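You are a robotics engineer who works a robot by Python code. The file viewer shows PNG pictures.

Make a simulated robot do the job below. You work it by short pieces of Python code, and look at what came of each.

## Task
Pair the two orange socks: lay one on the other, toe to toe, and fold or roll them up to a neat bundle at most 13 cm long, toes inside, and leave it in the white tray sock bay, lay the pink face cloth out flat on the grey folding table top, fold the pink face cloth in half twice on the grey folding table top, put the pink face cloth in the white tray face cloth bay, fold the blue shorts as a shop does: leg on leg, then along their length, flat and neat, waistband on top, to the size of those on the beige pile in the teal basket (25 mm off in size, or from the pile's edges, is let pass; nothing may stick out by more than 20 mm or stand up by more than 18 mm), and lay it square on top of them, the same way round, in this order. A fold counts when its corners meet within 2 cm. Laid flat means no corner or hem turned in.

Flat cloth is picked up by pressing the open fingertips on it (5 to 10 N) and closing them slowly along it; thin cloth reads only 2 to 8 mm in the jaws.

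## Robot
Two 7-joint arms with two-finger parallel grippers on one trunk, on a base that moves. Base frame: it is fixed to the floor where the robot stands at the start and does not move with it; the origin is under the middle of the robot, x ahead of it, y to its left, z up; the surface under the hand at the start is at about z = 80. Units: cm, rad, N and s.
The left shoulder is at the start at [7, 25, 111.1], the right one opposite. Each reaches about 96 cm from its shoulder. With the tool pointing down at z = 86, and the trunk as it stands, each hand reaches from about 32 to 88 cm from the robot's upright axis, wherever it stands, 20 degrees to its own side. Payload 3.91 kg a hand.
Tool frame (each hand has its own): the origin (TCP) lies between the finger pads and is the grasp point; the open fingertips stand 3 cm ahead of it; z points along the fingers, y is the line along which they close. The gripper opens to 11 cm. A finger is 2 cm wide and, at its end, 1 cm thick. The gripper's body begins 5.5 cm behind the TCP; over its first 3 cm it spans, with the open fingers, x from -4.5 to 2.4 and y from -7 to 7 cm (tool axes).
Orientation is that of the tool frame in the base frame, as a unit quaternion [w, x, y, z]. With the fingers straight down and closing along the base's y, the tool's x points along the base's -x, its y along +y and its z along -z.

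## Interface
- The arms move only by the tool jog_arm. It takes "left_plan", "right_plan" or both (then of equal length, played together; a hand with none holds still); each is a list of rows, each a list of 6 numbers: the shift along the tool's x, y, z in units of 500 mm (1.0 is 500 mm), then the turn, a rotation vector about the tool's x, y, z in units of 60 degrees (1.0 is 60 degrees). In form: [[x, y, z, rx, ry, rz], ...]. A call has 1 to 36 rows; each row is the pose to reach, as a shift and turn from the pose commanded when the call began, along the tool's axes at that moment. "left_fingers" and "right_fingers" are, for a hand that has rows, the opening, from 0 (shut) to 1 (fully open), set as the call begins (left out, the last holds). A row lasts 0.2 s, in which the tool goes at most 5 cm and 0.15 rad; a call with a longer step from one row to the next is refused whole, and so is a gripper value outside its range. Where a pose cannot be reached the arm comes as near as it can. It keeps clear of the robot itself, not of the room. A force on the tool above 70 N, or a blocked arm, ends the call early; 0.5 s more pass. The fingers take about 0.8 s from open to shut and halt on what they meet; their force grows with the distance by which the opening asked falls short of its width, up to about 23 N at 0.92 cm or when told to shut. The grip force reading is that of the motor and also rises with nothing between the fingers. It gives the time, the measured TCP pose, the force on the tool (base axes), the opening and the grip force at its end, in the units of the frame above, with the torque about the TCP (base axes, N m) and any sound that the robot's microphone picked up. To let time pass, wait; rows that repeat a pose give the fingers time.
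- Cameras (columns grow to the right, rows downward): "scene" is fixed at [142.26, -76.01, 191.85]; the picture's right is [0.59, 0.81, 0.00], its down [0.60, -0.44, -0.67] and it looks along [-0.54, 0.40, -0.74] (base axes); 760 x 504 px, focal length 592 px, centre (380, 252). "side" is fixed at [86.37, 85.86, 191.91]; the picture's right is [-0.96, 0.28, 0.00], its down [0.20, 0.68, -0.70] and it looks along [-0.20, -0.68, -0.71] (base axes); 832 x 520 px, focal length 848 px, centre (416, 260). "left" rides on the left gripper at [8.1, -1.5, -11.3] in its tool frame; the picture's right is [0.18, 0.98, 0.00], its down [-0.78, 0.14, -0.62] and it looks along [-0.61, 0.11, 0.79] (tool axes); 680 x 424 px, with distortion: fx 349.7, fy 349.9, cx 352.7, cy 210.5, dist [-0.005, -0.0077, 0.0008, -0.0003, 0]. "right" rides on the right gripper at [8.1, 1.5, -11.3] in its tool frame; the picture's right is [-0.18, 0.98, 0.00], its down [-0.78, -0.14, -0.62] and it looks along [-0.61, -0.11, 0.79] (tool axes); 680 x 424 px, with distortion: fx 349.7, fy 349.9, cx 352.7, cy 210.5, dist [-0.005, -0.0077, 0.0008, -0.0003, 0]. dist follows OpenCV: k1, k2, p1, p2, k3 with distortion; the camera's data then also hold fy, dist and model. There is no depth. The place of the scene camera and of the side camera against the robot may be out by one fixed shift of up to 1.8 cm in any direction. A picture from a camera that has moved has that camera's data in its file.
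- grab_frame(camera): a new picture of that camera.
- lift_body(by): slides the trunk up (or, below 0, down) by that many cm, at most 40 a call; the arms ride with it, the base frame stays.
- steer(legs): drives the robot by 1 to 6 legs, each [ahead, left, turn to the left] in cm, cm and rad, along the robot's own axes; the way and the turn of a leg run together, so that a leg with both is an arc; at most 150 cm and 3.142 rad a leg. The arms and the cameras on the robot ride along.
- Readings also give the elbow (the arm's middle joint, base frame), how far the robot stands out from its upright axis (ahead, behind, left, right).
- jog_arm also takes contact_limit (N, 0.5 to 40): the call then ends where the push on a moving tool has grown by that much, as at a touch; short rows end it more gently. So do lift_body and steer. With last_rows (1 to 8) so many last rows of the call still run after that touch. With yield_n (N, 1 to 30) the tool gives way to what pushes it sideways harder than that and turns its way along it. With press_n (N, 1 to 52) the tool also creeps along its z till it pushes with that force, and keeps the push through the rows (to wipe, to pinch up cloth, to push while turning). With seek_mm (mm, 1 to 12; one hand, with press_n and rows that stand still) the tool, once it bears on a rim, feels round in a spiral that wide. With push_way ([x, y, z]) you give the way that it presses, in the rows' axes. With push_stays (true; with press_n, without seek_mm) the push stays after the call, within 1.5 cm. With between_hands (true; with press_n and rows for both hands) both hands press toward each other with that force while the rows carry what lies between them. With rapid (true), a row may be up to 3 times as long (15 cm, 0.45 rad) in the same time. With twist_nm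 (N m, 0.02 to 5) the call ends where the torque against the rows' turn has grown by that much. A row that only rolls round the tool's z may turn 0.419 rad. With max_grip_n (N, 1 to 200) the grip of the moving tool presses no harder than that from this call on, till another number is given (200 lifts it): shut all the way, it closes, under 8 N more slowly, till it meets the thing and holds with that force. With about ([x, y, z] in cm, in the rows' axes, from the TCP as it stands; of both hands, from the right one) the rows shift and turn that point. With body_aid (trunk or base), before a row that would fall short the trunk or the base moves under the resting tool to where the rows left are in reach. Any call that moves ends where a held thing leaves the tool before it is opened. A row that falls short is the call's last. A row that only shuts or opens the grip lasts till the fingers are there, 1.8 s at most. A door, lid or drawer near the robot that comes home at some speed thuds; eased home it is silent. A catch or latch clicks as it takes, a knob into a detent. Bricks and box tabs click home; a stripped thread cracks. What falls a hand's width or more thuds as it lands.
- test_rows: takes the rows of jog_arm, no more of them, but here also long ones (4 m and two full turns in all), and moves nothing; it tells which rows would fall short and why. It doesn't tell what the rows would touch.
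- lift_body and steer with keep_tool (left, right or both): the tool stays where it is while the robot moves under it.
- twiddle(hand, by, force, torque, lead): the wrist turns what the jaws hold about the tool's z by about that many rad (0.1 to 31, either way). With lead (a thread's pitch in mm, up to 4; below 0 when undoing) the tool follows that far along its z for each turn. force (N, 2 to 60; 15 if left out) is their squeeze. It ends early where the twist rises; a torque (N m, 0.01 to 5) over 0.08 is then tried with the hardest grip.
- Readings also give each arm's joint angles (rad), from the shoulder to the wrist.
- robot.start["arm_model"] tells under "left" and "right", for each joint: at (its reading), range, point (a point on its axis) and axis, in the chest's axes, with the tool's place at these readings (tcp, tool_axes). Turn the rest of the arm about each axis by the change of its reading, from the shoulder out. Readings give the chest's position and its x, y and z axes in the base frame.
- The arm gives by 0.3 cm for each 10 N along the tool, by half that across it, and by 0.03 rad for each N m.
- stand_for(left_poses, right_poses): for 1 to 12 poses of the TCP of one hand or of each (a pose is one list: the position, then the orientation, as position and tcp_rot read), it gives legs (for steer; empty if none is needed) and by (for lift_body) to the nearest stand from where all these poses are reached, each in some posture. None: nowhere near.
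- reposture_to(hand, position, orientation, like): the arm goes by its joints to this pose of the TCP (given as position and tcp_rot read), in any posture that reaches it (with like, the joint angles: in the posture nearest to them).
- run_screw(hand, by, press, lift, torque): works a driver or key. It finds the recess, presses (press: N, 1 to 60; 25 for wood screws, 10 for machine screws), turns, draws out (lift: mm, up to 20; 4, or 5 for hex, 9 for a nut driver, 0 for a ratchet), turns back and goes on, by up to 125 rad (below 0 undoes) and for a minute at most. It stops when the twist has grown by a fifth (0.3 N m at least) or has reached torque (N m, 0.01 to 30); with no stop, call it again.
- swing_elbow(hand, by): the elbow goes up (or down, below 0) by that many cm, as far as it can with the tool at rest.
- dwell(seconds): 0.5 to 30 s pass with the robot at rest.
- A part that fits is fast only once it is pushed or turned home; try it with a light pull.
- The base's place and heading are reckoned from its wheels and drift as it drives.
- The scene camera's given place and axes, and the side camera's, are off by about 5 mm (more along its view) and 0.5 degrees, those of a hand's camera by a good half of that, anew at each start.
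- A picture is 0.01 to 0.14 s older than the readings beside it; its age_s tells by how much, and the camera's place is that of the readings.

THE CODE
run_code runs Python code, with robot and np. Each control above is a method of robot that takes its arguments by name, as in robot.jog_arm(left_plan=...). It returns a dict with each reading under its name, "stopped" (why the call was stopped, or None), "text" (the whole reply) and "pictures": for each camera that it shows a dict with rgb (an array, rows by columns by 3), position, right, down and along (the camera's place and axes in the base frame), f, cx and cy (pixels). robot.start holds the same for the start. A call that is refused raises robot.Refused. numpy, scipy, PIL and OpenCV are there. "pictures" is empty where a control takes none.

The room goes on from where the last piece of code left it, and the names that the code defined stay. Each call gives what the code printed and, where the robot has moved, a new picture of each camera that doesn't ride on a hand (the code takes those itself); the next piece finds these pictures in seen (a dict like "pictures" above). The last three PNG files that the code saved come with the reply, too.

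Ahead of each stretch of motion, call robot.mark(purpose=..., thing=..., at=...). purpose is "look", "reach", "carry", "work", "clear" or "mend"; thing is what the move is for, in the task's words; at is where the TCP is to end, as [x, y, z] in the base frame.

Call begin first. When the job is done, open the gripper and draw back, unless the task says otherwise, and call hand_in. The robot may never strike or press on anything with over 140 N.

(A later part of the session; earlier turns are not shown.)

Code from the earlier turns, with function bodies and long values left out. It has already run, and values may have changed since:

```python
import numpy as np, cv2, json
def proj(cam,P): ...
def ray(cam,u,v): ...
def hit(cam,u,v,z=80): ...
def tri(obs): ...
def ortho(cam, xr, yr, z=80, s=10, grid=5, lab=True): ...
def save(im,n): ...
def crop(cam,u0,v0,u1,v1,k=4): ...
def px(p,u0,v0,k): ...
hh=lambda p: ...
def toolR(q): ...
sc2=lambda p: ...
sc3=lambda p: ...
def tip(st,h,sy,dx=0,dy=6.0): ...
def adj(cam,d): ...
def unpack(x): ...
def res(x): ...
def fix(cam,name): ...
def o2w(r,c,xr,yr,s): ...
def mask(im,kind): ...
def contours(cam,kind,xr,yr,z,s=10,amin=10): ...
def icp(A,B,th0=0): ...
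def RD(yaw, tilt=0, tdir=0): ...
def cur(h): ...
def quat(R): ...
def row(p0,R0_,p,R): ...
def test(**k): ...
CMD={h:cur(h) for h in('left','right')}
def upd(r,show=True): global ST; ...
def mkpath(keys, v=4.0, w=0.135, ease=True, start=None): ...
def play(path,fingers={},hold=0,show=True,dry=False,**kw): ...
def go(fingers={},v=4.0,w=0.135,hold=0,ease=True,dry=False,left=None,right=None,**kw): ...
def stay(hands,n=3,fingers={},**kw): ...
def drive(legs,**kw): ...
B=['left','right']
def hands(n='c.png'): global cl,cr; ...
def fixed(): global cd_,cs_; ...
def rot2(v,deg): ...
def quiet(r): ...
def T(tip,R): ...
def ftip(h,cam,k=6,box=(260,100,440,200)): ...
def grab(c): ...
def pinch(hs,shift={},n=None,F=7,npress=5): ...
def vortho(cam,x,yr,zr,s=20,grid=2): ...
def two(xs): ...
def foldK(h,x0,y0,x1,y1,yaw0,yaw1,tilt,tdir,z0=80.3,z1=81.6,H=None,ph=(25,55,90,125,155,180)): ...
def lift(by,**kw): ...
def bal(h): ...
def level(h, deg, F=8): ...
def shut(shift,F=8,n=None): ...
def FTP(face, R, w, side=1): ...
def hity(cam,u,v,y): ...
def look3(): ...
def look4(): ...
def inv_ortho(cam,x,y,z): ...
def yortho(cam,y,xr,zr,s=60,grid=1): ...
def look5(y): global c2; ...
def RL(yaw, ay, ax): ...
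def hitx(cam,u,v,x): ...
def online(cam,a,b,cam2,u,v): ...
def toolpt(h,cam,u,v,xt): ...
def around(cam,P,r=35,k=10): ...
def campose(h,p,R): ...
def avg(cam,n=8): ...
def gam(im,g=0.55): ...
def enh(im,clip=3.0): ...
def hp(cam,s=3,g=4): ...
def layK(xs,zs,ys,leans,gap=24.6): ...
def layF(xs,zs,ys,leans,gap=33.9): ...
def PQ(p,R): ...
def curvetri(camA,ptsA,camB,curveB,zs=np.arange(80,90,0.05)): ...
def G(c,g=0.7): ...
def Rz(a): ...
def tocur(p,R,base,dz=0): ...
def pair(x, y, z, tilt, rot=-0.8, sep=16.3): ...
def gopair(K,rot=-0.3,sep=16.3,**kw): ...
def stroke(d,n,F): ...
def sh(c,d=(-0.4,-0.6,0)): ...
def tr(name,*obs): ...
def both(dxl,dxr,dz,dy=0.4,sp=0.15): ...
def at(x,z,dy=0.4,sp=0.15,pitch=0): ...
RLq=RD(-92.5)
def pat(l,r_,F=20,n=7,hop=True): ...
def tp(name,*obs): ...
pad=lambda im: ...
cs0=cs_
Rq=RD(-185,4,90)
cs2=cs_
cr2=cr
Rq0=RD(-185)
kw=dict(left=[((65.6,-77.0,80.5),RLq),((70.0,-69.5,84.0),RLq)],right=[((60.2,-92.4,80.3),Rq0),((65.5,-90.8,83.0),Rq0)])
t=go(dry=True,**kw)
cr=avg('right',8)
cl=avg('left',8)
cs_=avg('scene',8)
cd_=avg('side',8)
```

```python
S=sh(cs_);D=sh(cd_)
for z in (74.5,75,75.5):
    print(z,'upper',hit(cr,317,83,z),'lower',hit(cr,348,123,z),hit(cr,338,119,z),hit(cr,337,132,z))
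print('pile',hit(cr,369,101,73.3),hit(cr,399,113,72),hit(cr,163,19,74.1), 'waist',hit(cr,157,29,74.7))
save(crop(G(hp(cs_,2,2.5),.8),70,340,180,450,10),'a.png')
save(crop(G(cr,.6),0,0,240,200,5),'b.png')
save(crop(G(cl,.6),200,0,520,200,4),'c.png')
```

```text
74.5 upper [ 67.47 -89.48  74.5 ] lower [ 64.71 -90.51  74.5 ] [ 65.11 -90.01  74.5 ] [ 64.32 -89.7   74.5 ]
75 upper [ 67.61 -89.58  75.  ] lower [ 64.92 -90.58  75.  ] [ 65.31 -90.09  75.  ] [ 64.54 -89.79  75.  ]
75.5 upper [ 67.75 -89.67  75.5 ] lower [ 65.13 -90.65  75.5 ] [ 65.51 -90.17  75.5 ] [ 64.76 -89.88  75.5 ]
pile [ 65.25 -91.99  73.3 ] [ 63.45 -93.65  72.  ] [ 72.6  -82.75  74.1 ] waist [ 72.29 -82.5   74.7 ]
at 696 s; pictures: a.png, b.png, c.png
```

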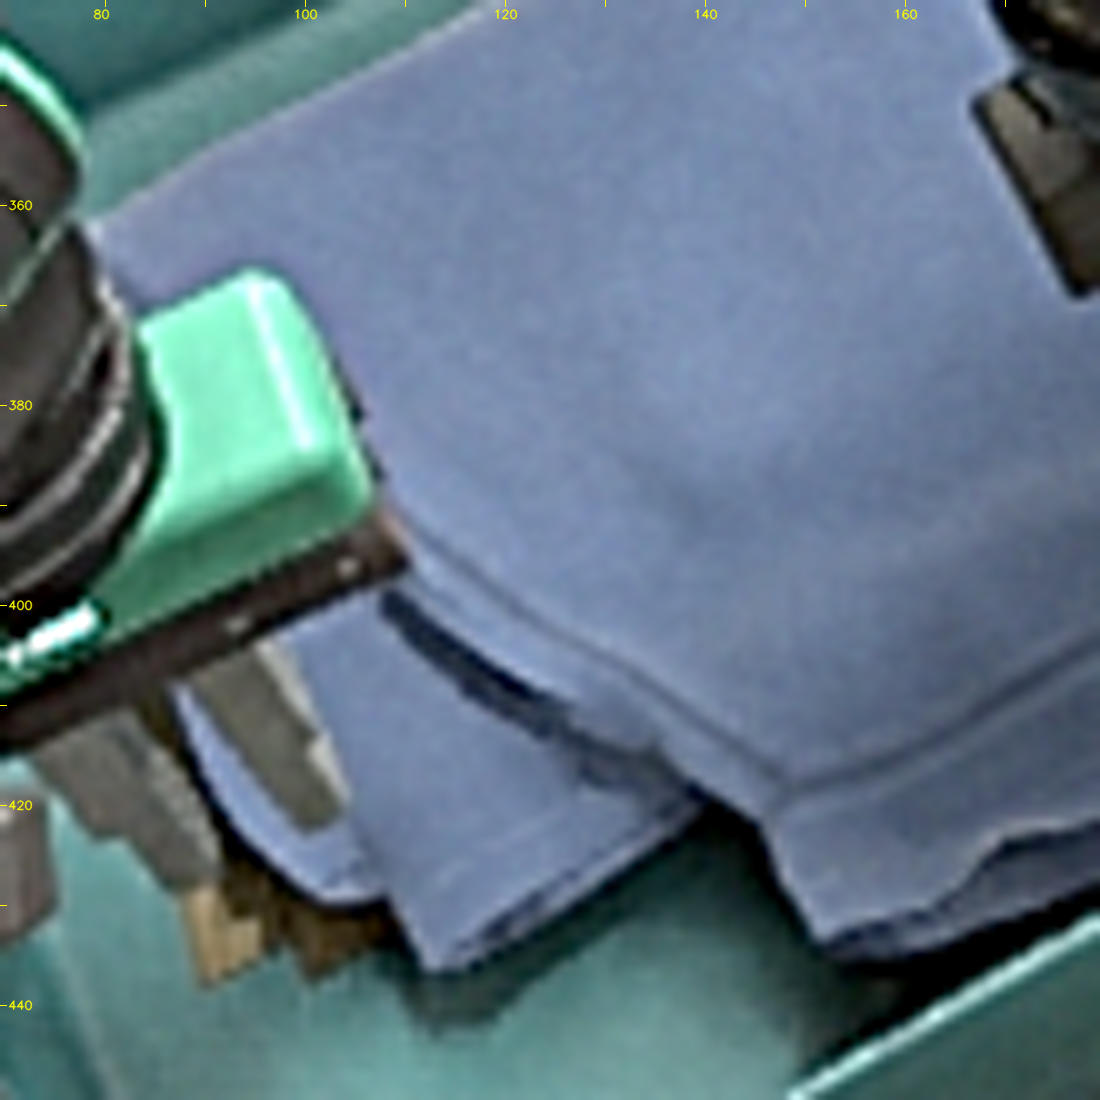

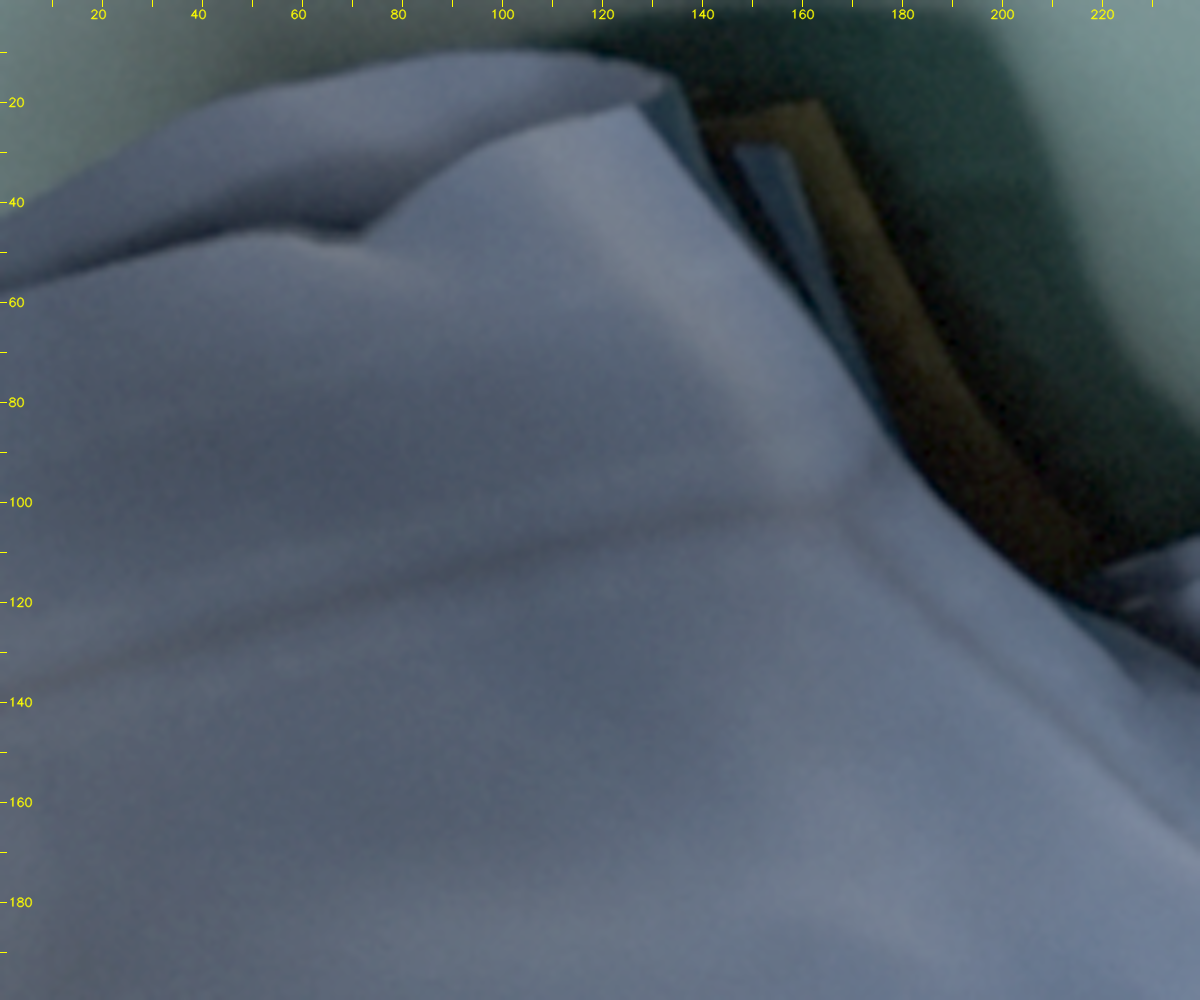

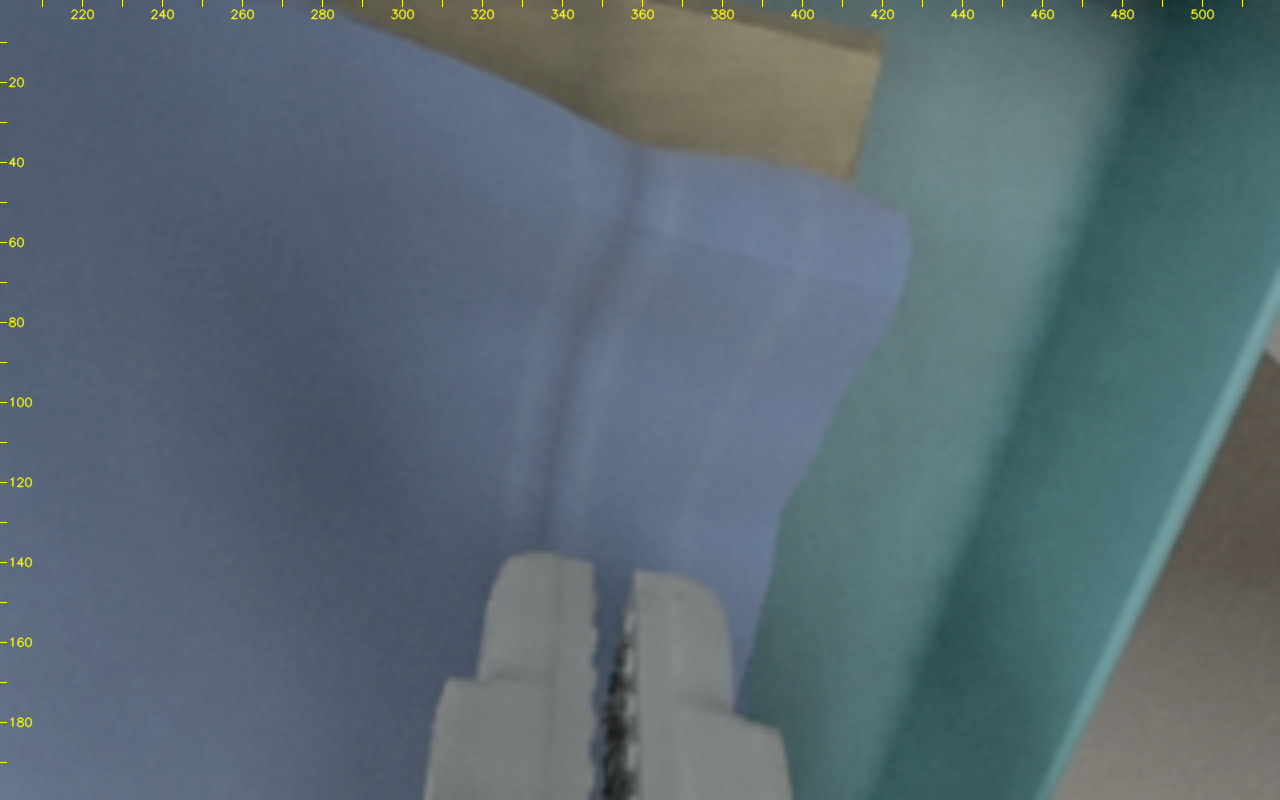

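```python
Rq2=RD(-181,2.5,90)
robot.mark(purpose='mend',thing='blue shorts, upper leg\'s hem corner',at=[66.8,-89.3,77.3])
kw=dict(left=[((70.5,-69.5,80.5),RLq),((70.5,-69.5,78.3),RLq)],right=[((66.8,-89.35,80.3),Rq2),((66.8,-89.35,78.15),Rq2)])
t=go(dry=True,**kw); assert 'every row' in t['text']
go(v=1.8,fingers={'right':3.2},**kw)
r=stay(B,5,press_n=7,push_stays=True)
cr=avg('right',4); save(crop(G(cr,.6),160,0,560,260,3),'a.png')
```

```text
3 rows: every row is in reach
t=697.9 stopped=None
 left p=[70.45, -69.44, 78.16] F=[0.4, -0.5, 0.6] w=0.33 g=0.0
 right p=[66.74, -89.17, 78.13] F=[-0.3, 0.1, -0.4] w=3.23 g=0.0
  note: ["left joints allow a turn about the tool's z of: [2.443, -3.491]", "right joints allow a turn about the tool's z of: [2.443, -3.491]"]
t=699.2 stopped=None
 left p=[70.51, -69.47, 77.54] F=[-1.0, 1.0, 7.0] w=0.33 g=0.6
 right p=[66.8, -89.21, 77.34] F=[-0.7, -1.0, 6.8] w=3.23 g=0.1
  note: ["left joints allow a turn about the tool's z of: [2.443, -3.491]", "right joints allow a turn about the tool's z of: [2.443, -3.491]"]
at 699 s; pictures: scene, side, a.png
```

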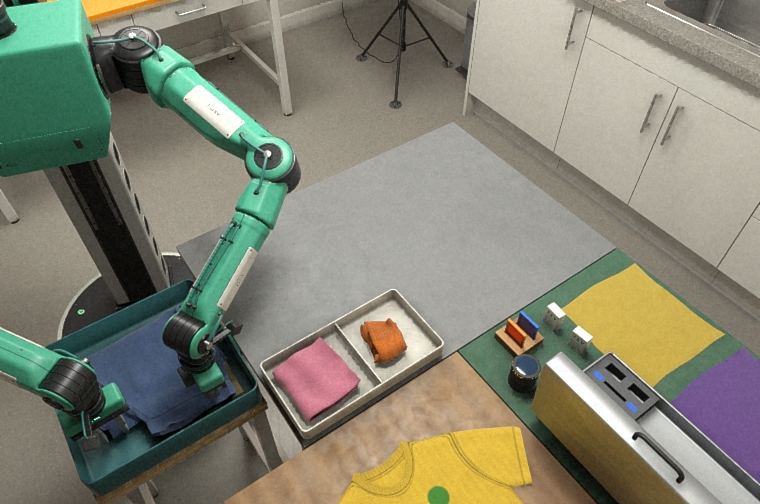

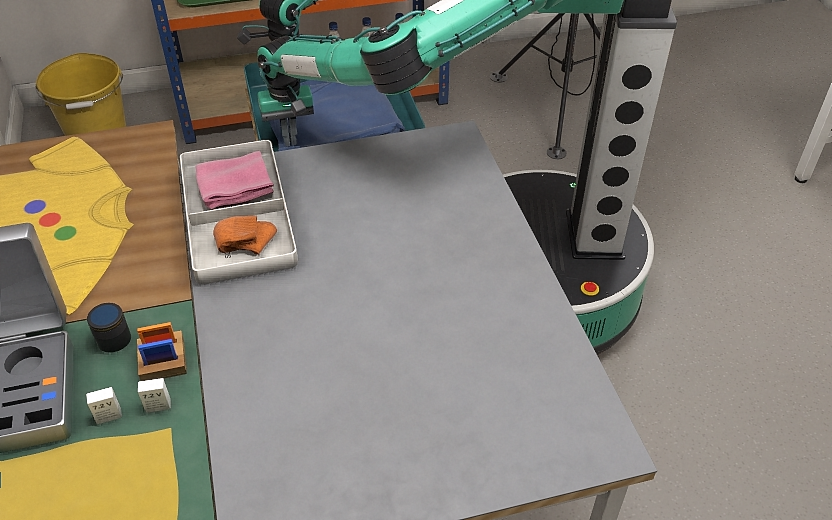

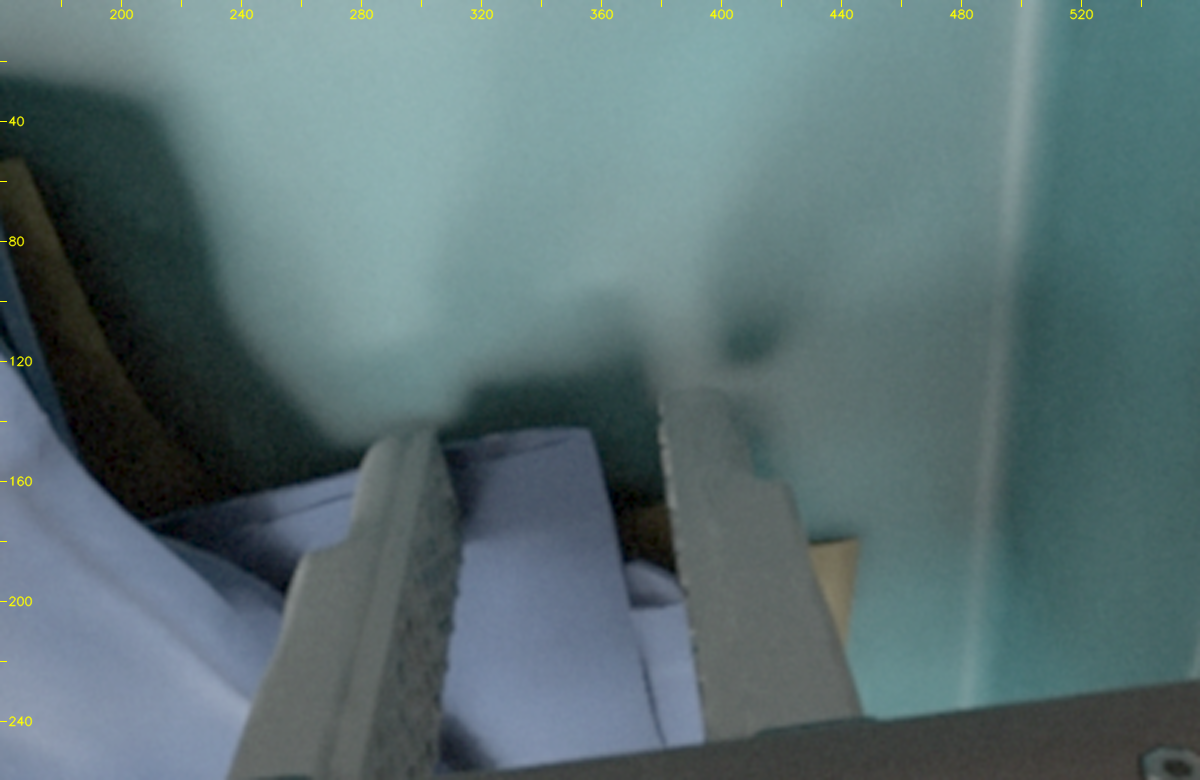

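```python
r=shut({'right':(0.02,1.3,0)},F=7)
cr=avg('right',4); save(crop(G(cr,.6),160,0,560,260,3),'a.png')
print(CMD['right'][0])
```

```text
t=701.5 stopped=None
 left p=[70.5, -69.46, 77.55] F=[-0.3, 0.7, 6.4] w=0.33 g=0.4
 right p=[66.86, -88.02, 77.37] F=[-1.4, -3.6, 7.3] w=1.48 g=5.8
  note: ["right joints allow a turn about the tool's z of: [2.443, -3.491]"]
[ 66.86 -88.01  77.15]
at 702 s; pictures: scene, side, a.png
```

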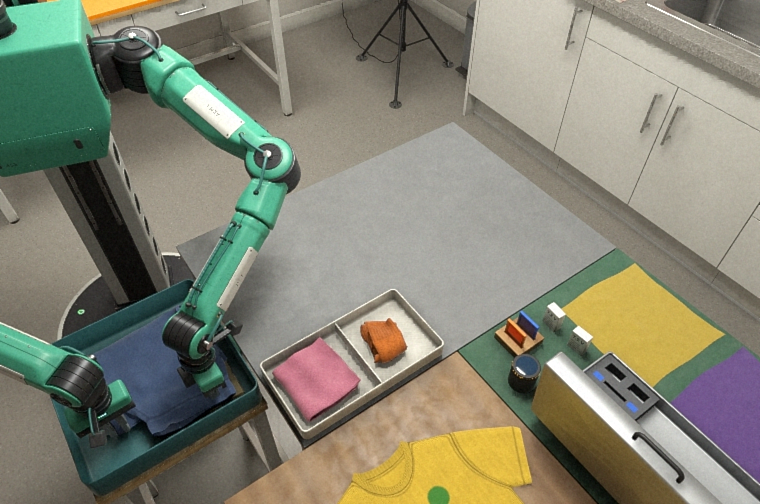

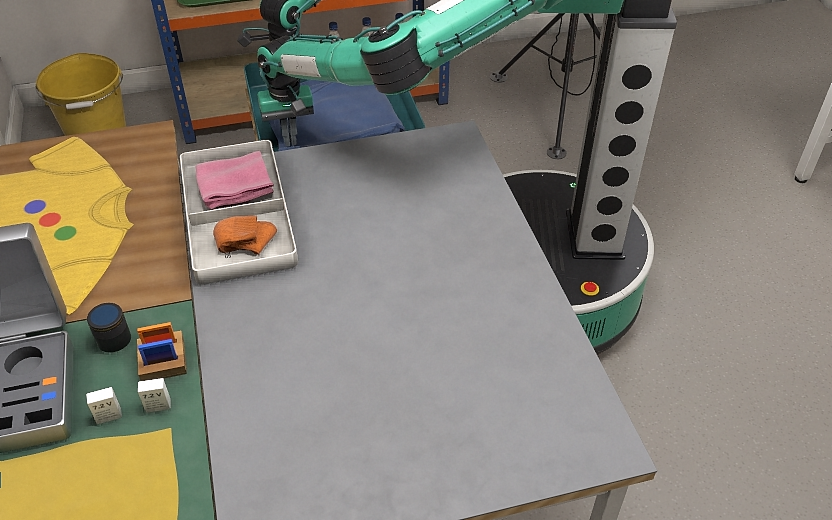

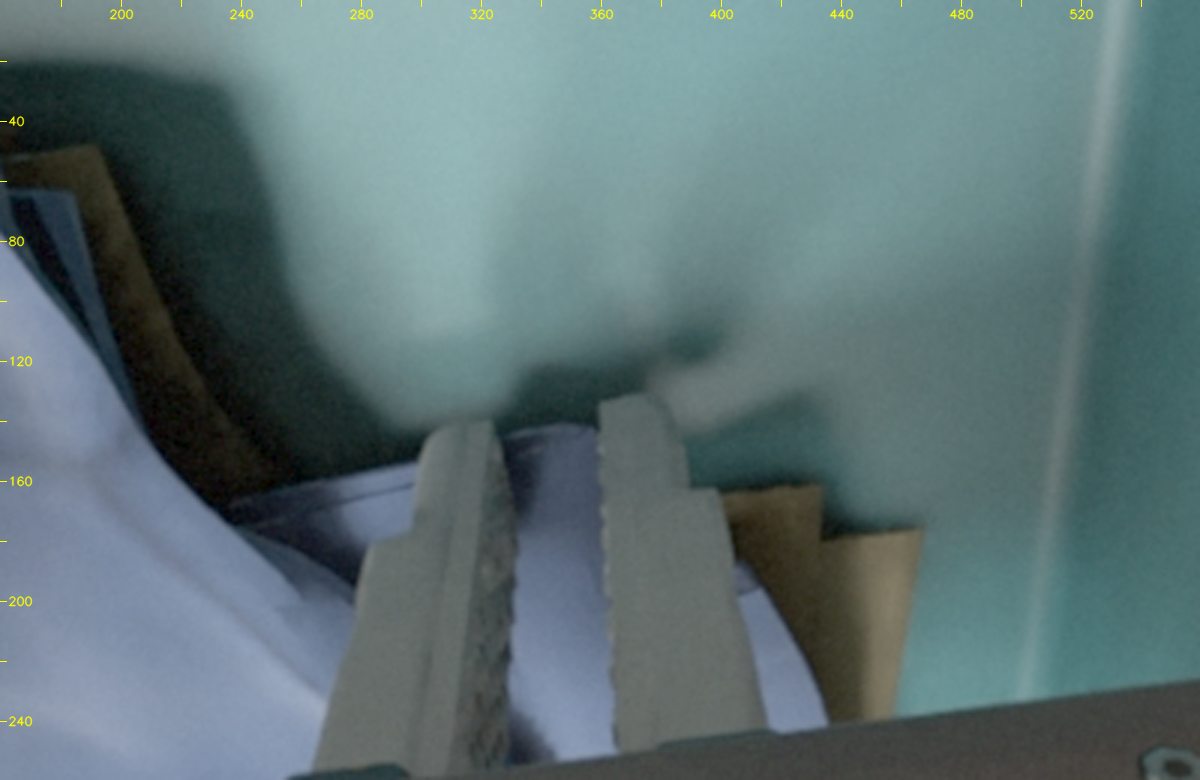

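```python
r=stay(['right'],4,fingers={'right':0},press_n=5,max_grip_n=200)
cr=avg('right',4); save(crop(G(cr,.6),160,0,560,260,3),'a.png')
print(CMD['right'][0])
```

```text
t=702.6 stopped=None
 left p=[70.51, -69.46, 77.54] F=[-0.5, 1.1, 7.0] w=0.33 g=0.2
 right p=[66.91, -88.01, 77.61] F=[1.1, -3.5, 6.7] w=0.5 g=15.5
  note: ["right joints allow a turn about the tool's z of: [2.443, -3.491]"]
[ 66.91 -88.    77.4 ]
at 703 s; pictures: scene, side, a.png
```

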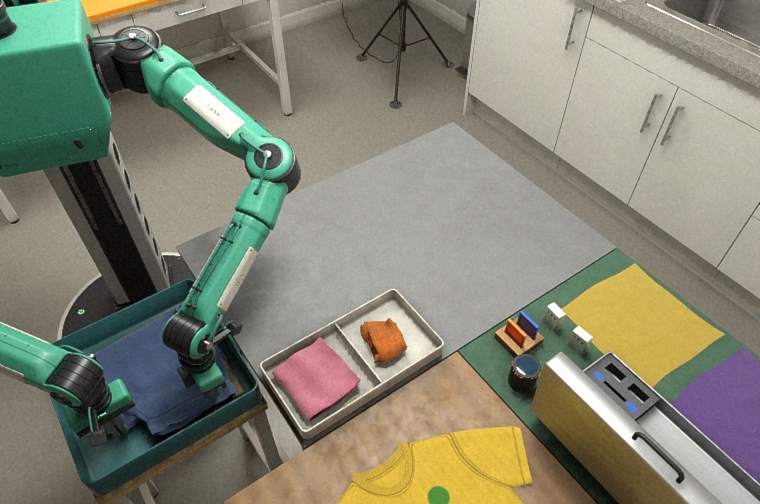

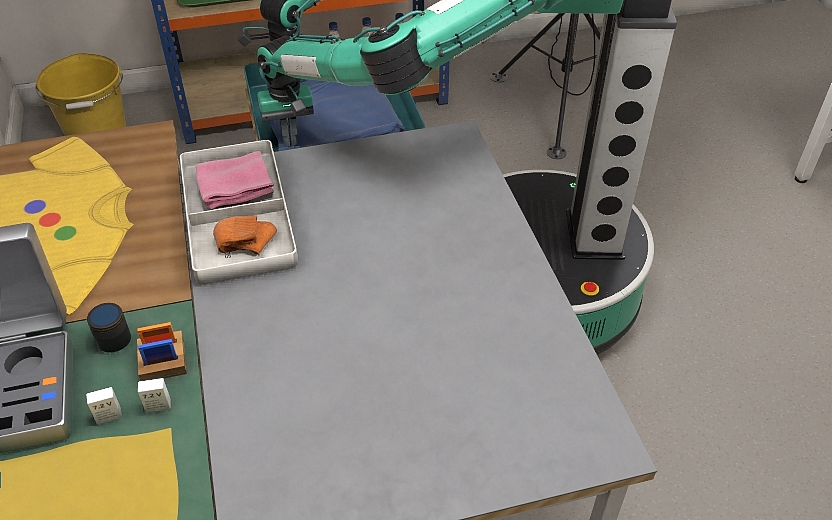

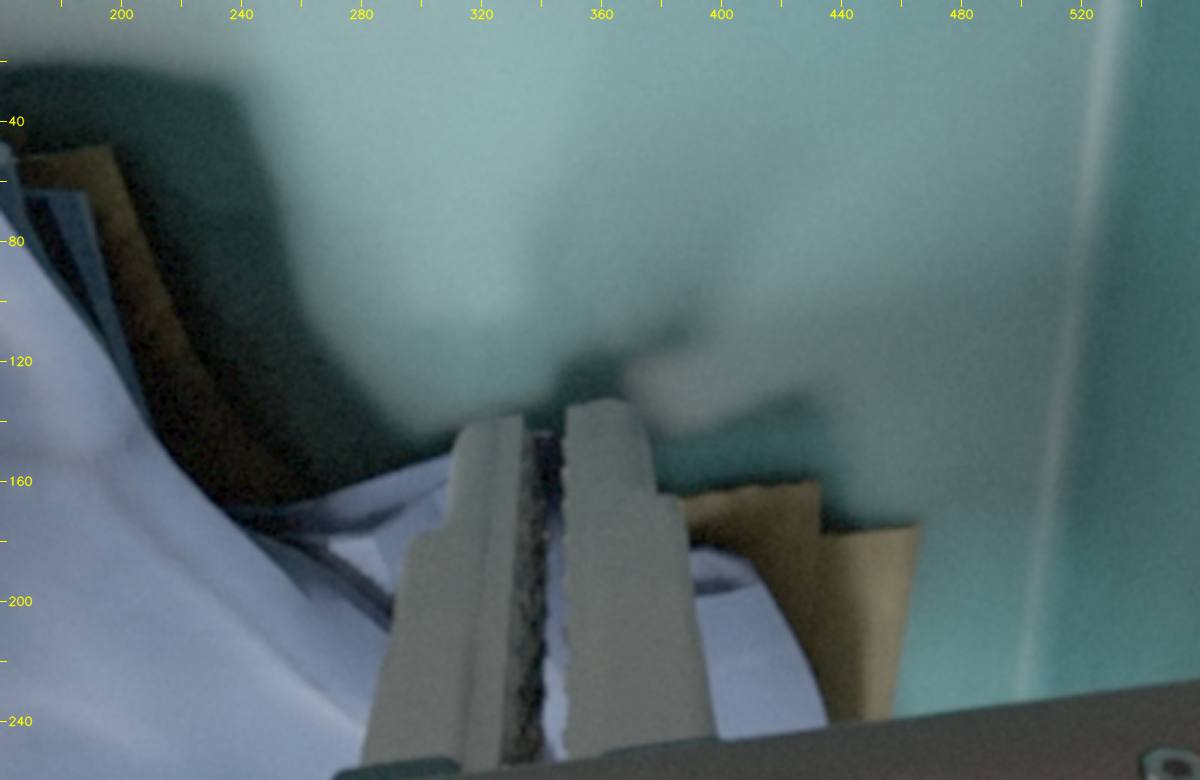

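```python
robot.mark(purpose='mend',thing='blue shorts, lay hem corner on hem corner',at=[65.6,-90.7,78.3])
go(right=[((66.9,-88.3,78.3),Rq2),((66.4,-89.9,78.5),Rq2),((65.6,-90.7,78.3),Rq2)],v=0.5,hold=1)
cr=avg('right',4); cs_=avg('scene',8); save(crop(G(cr,.6),100,0,500,260,3),'a.png')
save(np.hstack([ortho(G(hp(sh(c),2,2.5),.8),(40,80),(-100,-56),z=75.0,s=16,grid=2) for c in(cs0,cs_)]),'c.png')
```

```text
t=705.0 stopped=None
 left p=[70.52, -69.46, 77.54] F=[-0.7, 0.3, 7.0] w=0.33 g=0.5
 right p=[65.47, -90.58, 78.31] F=[1.1, 1.5, 1.7] w=0.2 g=23.0
  note: ["right joints allow a turn about the tool's z of: [2.443, -3.491]"]
at 705 s; pictures: scene, side, a.png, c.png
```

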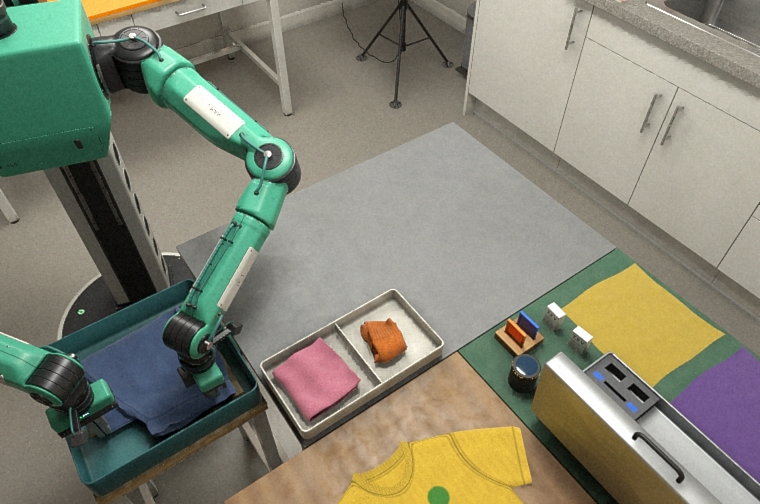

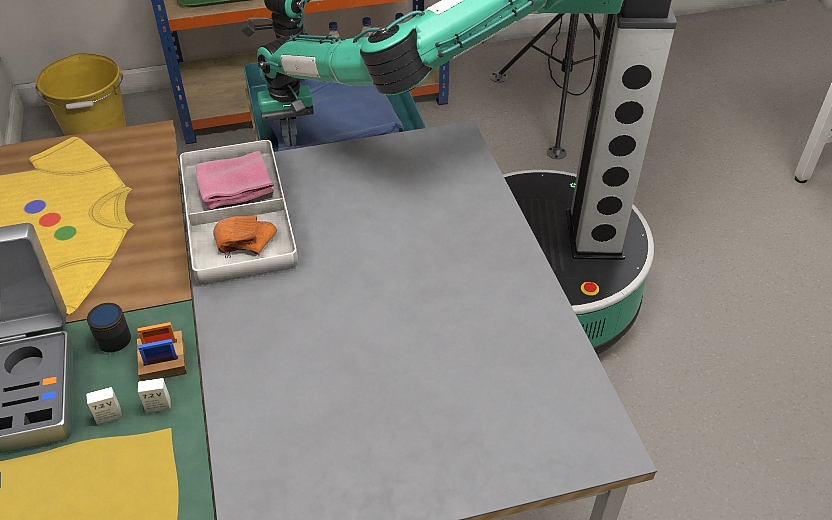

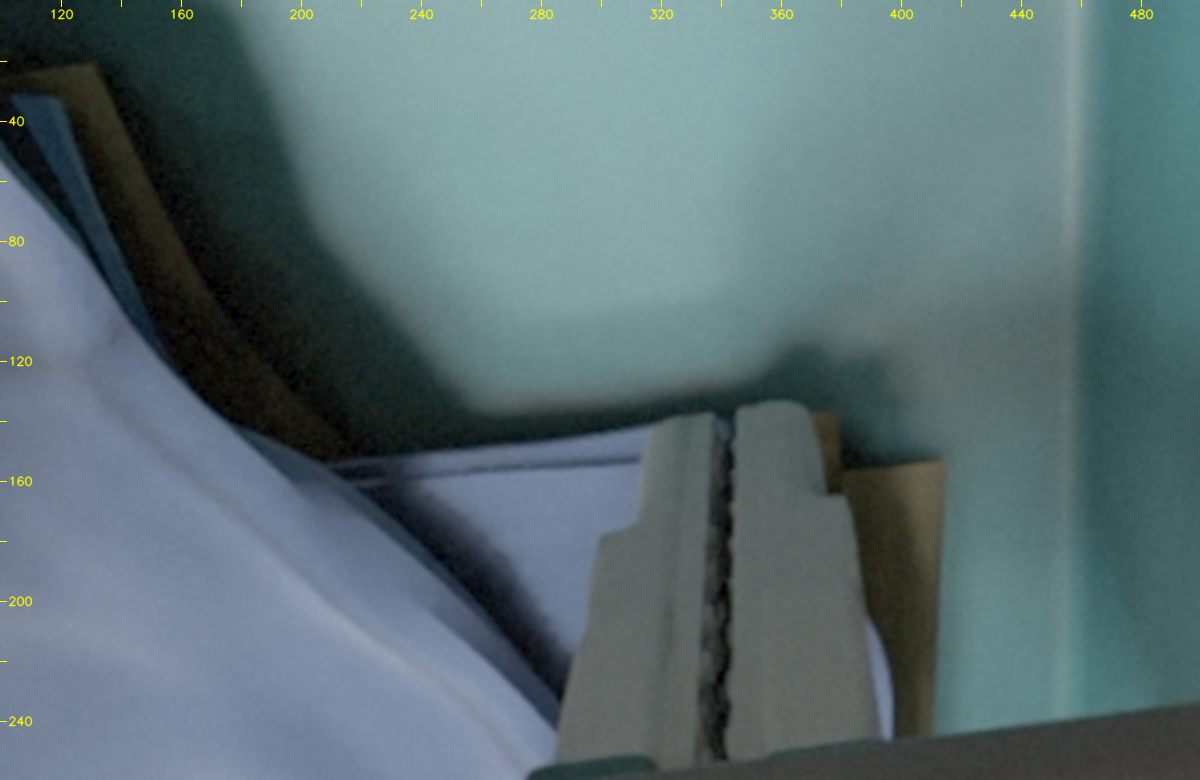

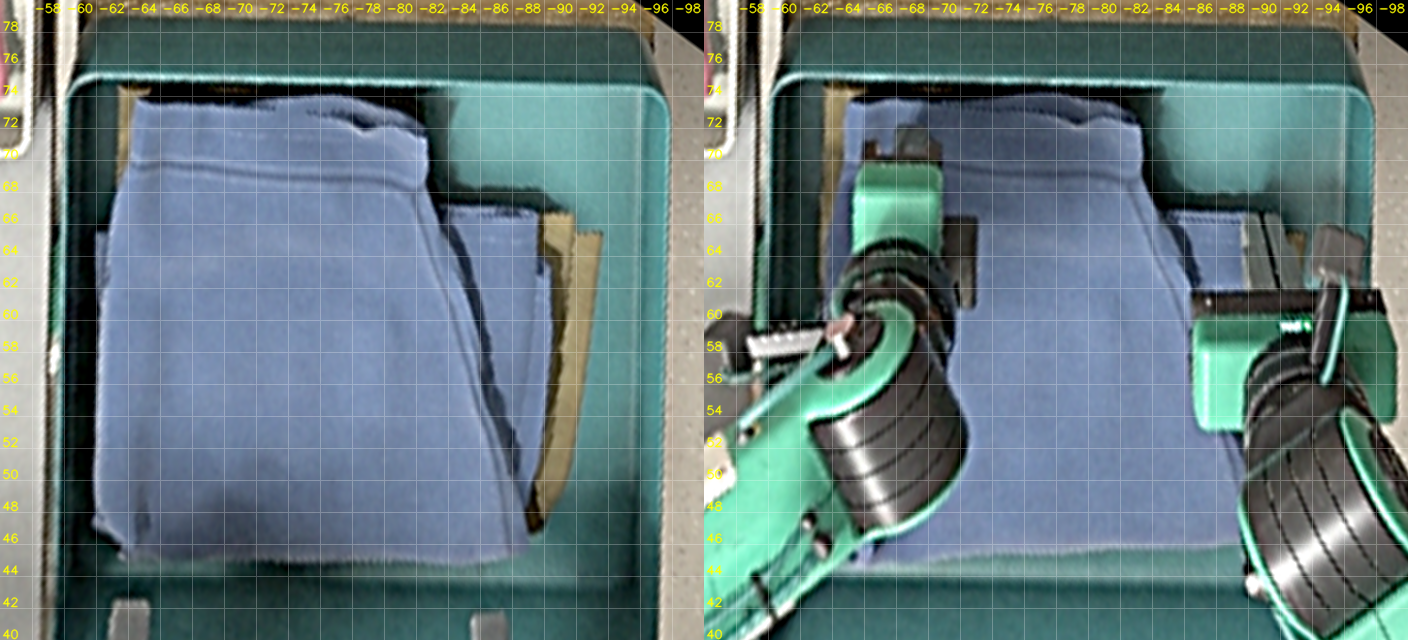

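```python
Rq1=RD(-181)
go(right=[((65.1,-90.95,78.2),Rq2)],v=0.4)
go(right=[((65.1,-91.5,78.15),Rq1),((65.1,-92.4,78.1),Rq1)],v=0.35,fingers={'right':1.3},contact_limit=8)
robot.mark(purpose='clear',thing='blue shorts',at=[63,-88,86])
kw=dict(left=[((70.5,-69.4,80.5),RLq),((64,-66.5,86.5),RLq)],right=[((65.1,-92.2,80.8),Rq1),((64.5,-88,87),Rq1)])
t=go(dry=True,**kw); assert 'every row' in t['text']
go(v=2.8,**kw)
cr=avg('right',8); cl=avg('left',8); cs_=avg('scene',8); cd_=avg('side',8)
save(np.hstack([G(cl,.6)['rgb'],G(cr,.6)['rgb']]),'a.png')
save(crop(G(cr,.6),140,0,500,260,4),'b.png')
save(np.hstack([ortho(G(hp(sh(c),2,2.5),.8),(40,80),(-100,-56),z=75.0,s=16,grid=2) for c in(cs0,cs_)]),'c.png')
```

```text
t=706.0 stopped=None
 left p=[70.52, -69.47, 77.54] F=[-0.7, -0.2, 7.1] w=0.33 g=0.2
 right p=[65.0, -90.8, 78.22] F=[1.7, 1.6, 3.5] w=0.23 g=23.5
  note: ["right joints allow a turn about the tool's z of: [2.443, -3.665]"]
t=707.4 stopped=None
 left p=[70.52, -69.48, 77.54] F=[-0.6, 0.7, 7.2] w=0.33 g=0.1
 right p=[64.94, -92.34, 78.02] F=[-0.2, 0.1, -0.4] w=1.32 g=0.0
  note: ["right joints allow a turn about the tool's z of: [2.443, -3.665]"]
5 rows: every row is in reach
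t=709.3 stopped=None
 left p=[63.97, -66.45, 86.37] F=[0.3, -0.3, 0.0] w=0.33 g=0.1
 right p=[64.38, -87.9, 86.92] F=[0.0, -0.2, -0.3] w=1.32 g=0.0
  note: ["left joints allow a turn about the tool's z of: [2.618, -3.316]", "right joints allow a turn about the tool's z of: [2.269, -3.665]"]
at 709 s; pictures: scene, side, a.png, b.png, c.png
```

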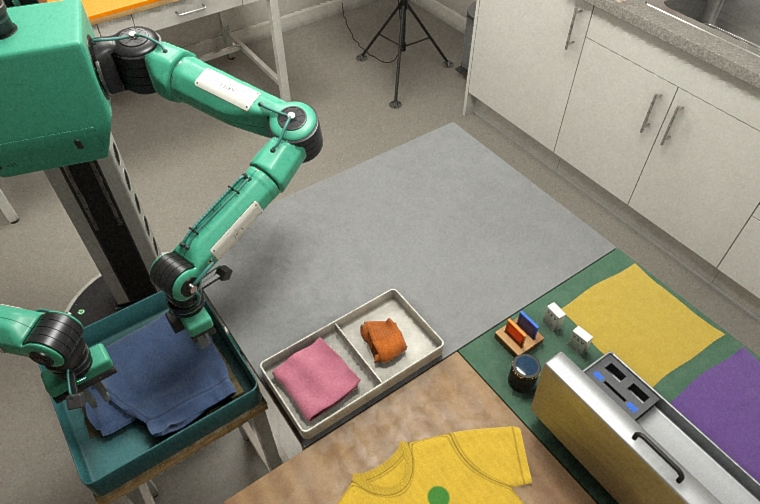

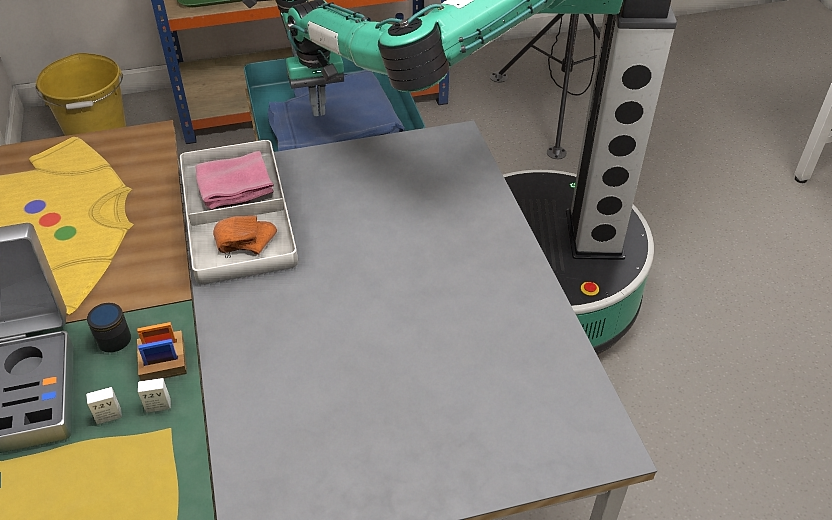

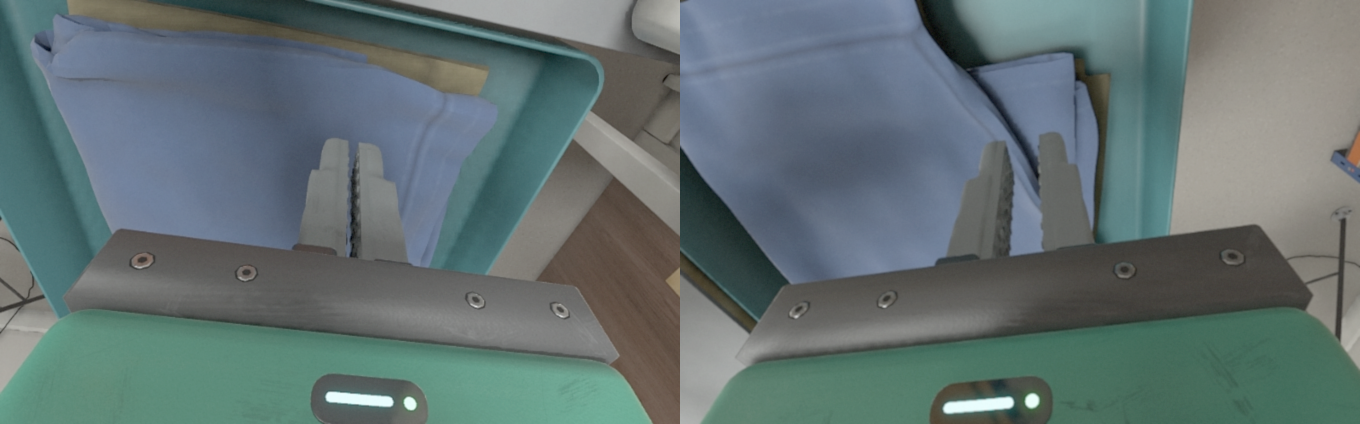

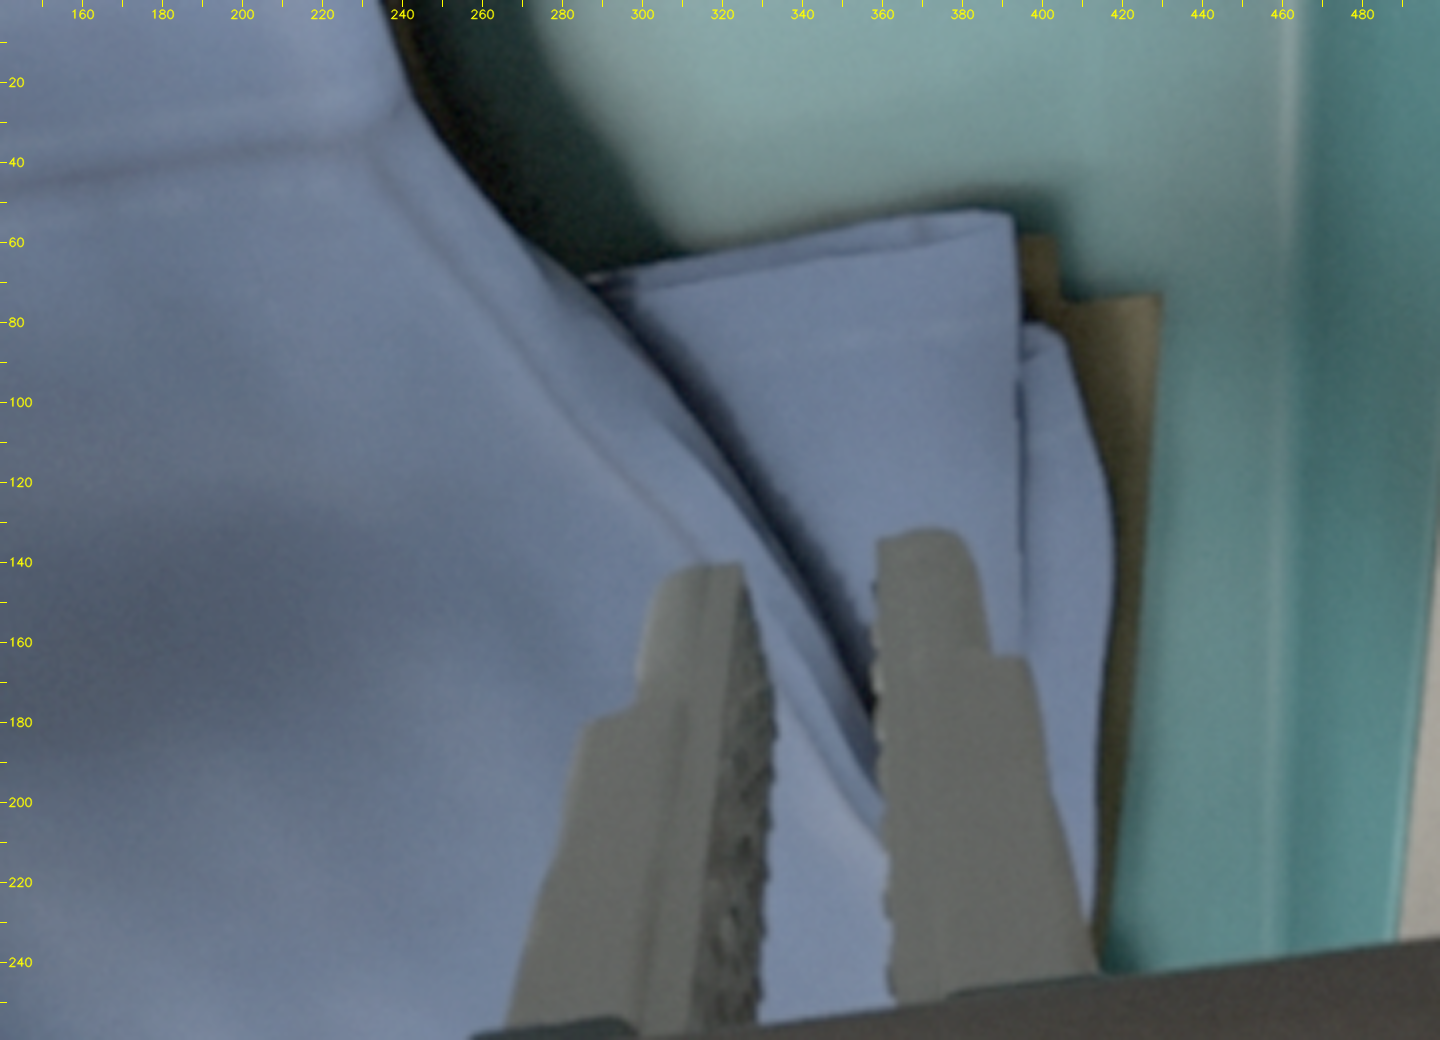

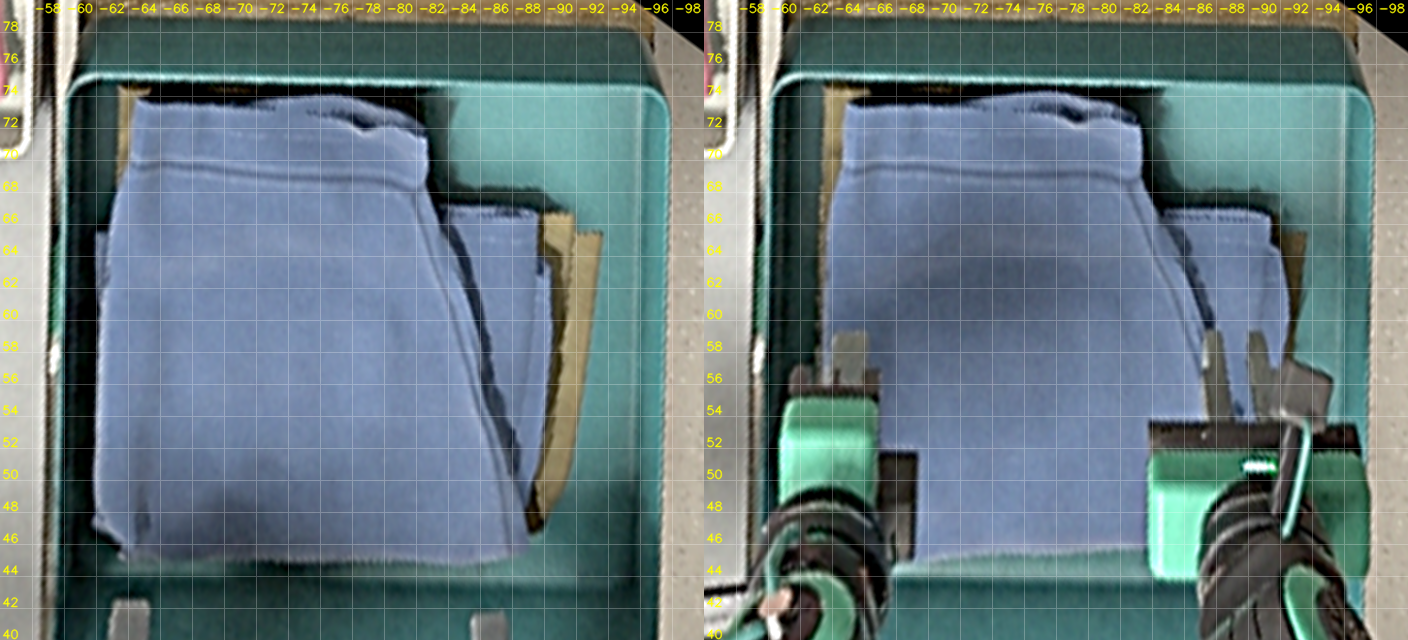

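```python
S=sh(cs_);D=sh(cd_)
for z in (74.6,75.2):
    print(z,'upper',hit(cr,392,54,z),'lower',hit(cr,404,83,z),'bulge',hit(cr,418,135,z),hit(cr,395,135,z))
print('pile',hit(cr,403,58,73.3),hit(cr,430,73,72))
save(crop(G(cl,.6),10,0,530,260,3),'a.png')
save(crop(G(hp(cs_,2,2.5),.8),50,284,280,474,5),'b.png')
save(crop(G(hp(cd_,2,2.5),.8),250,55,410,160,8),'c.png')
```

```text
74.6 upper [ 66.02 -91.06  74.6 ] lower [ 64.04 -91.61  74.6 ] bulge [ 60.06 -92.2   74.6 ] [ 60.39 -90.54  74.6 ]
75.2 upper [ 66.17 -91.03  75.2 ] lower [ 64.24 -91.57  75.2 ] bulge [ 60.37 -92.14  75.2 ] [ 60.69 -90.52  75.2 ]
pile [ 65.28 -91.83  73.3 ] [ 63.5  -93.74  72.  ]
at 709 s; pictures: a.png, b.png, c.png
```

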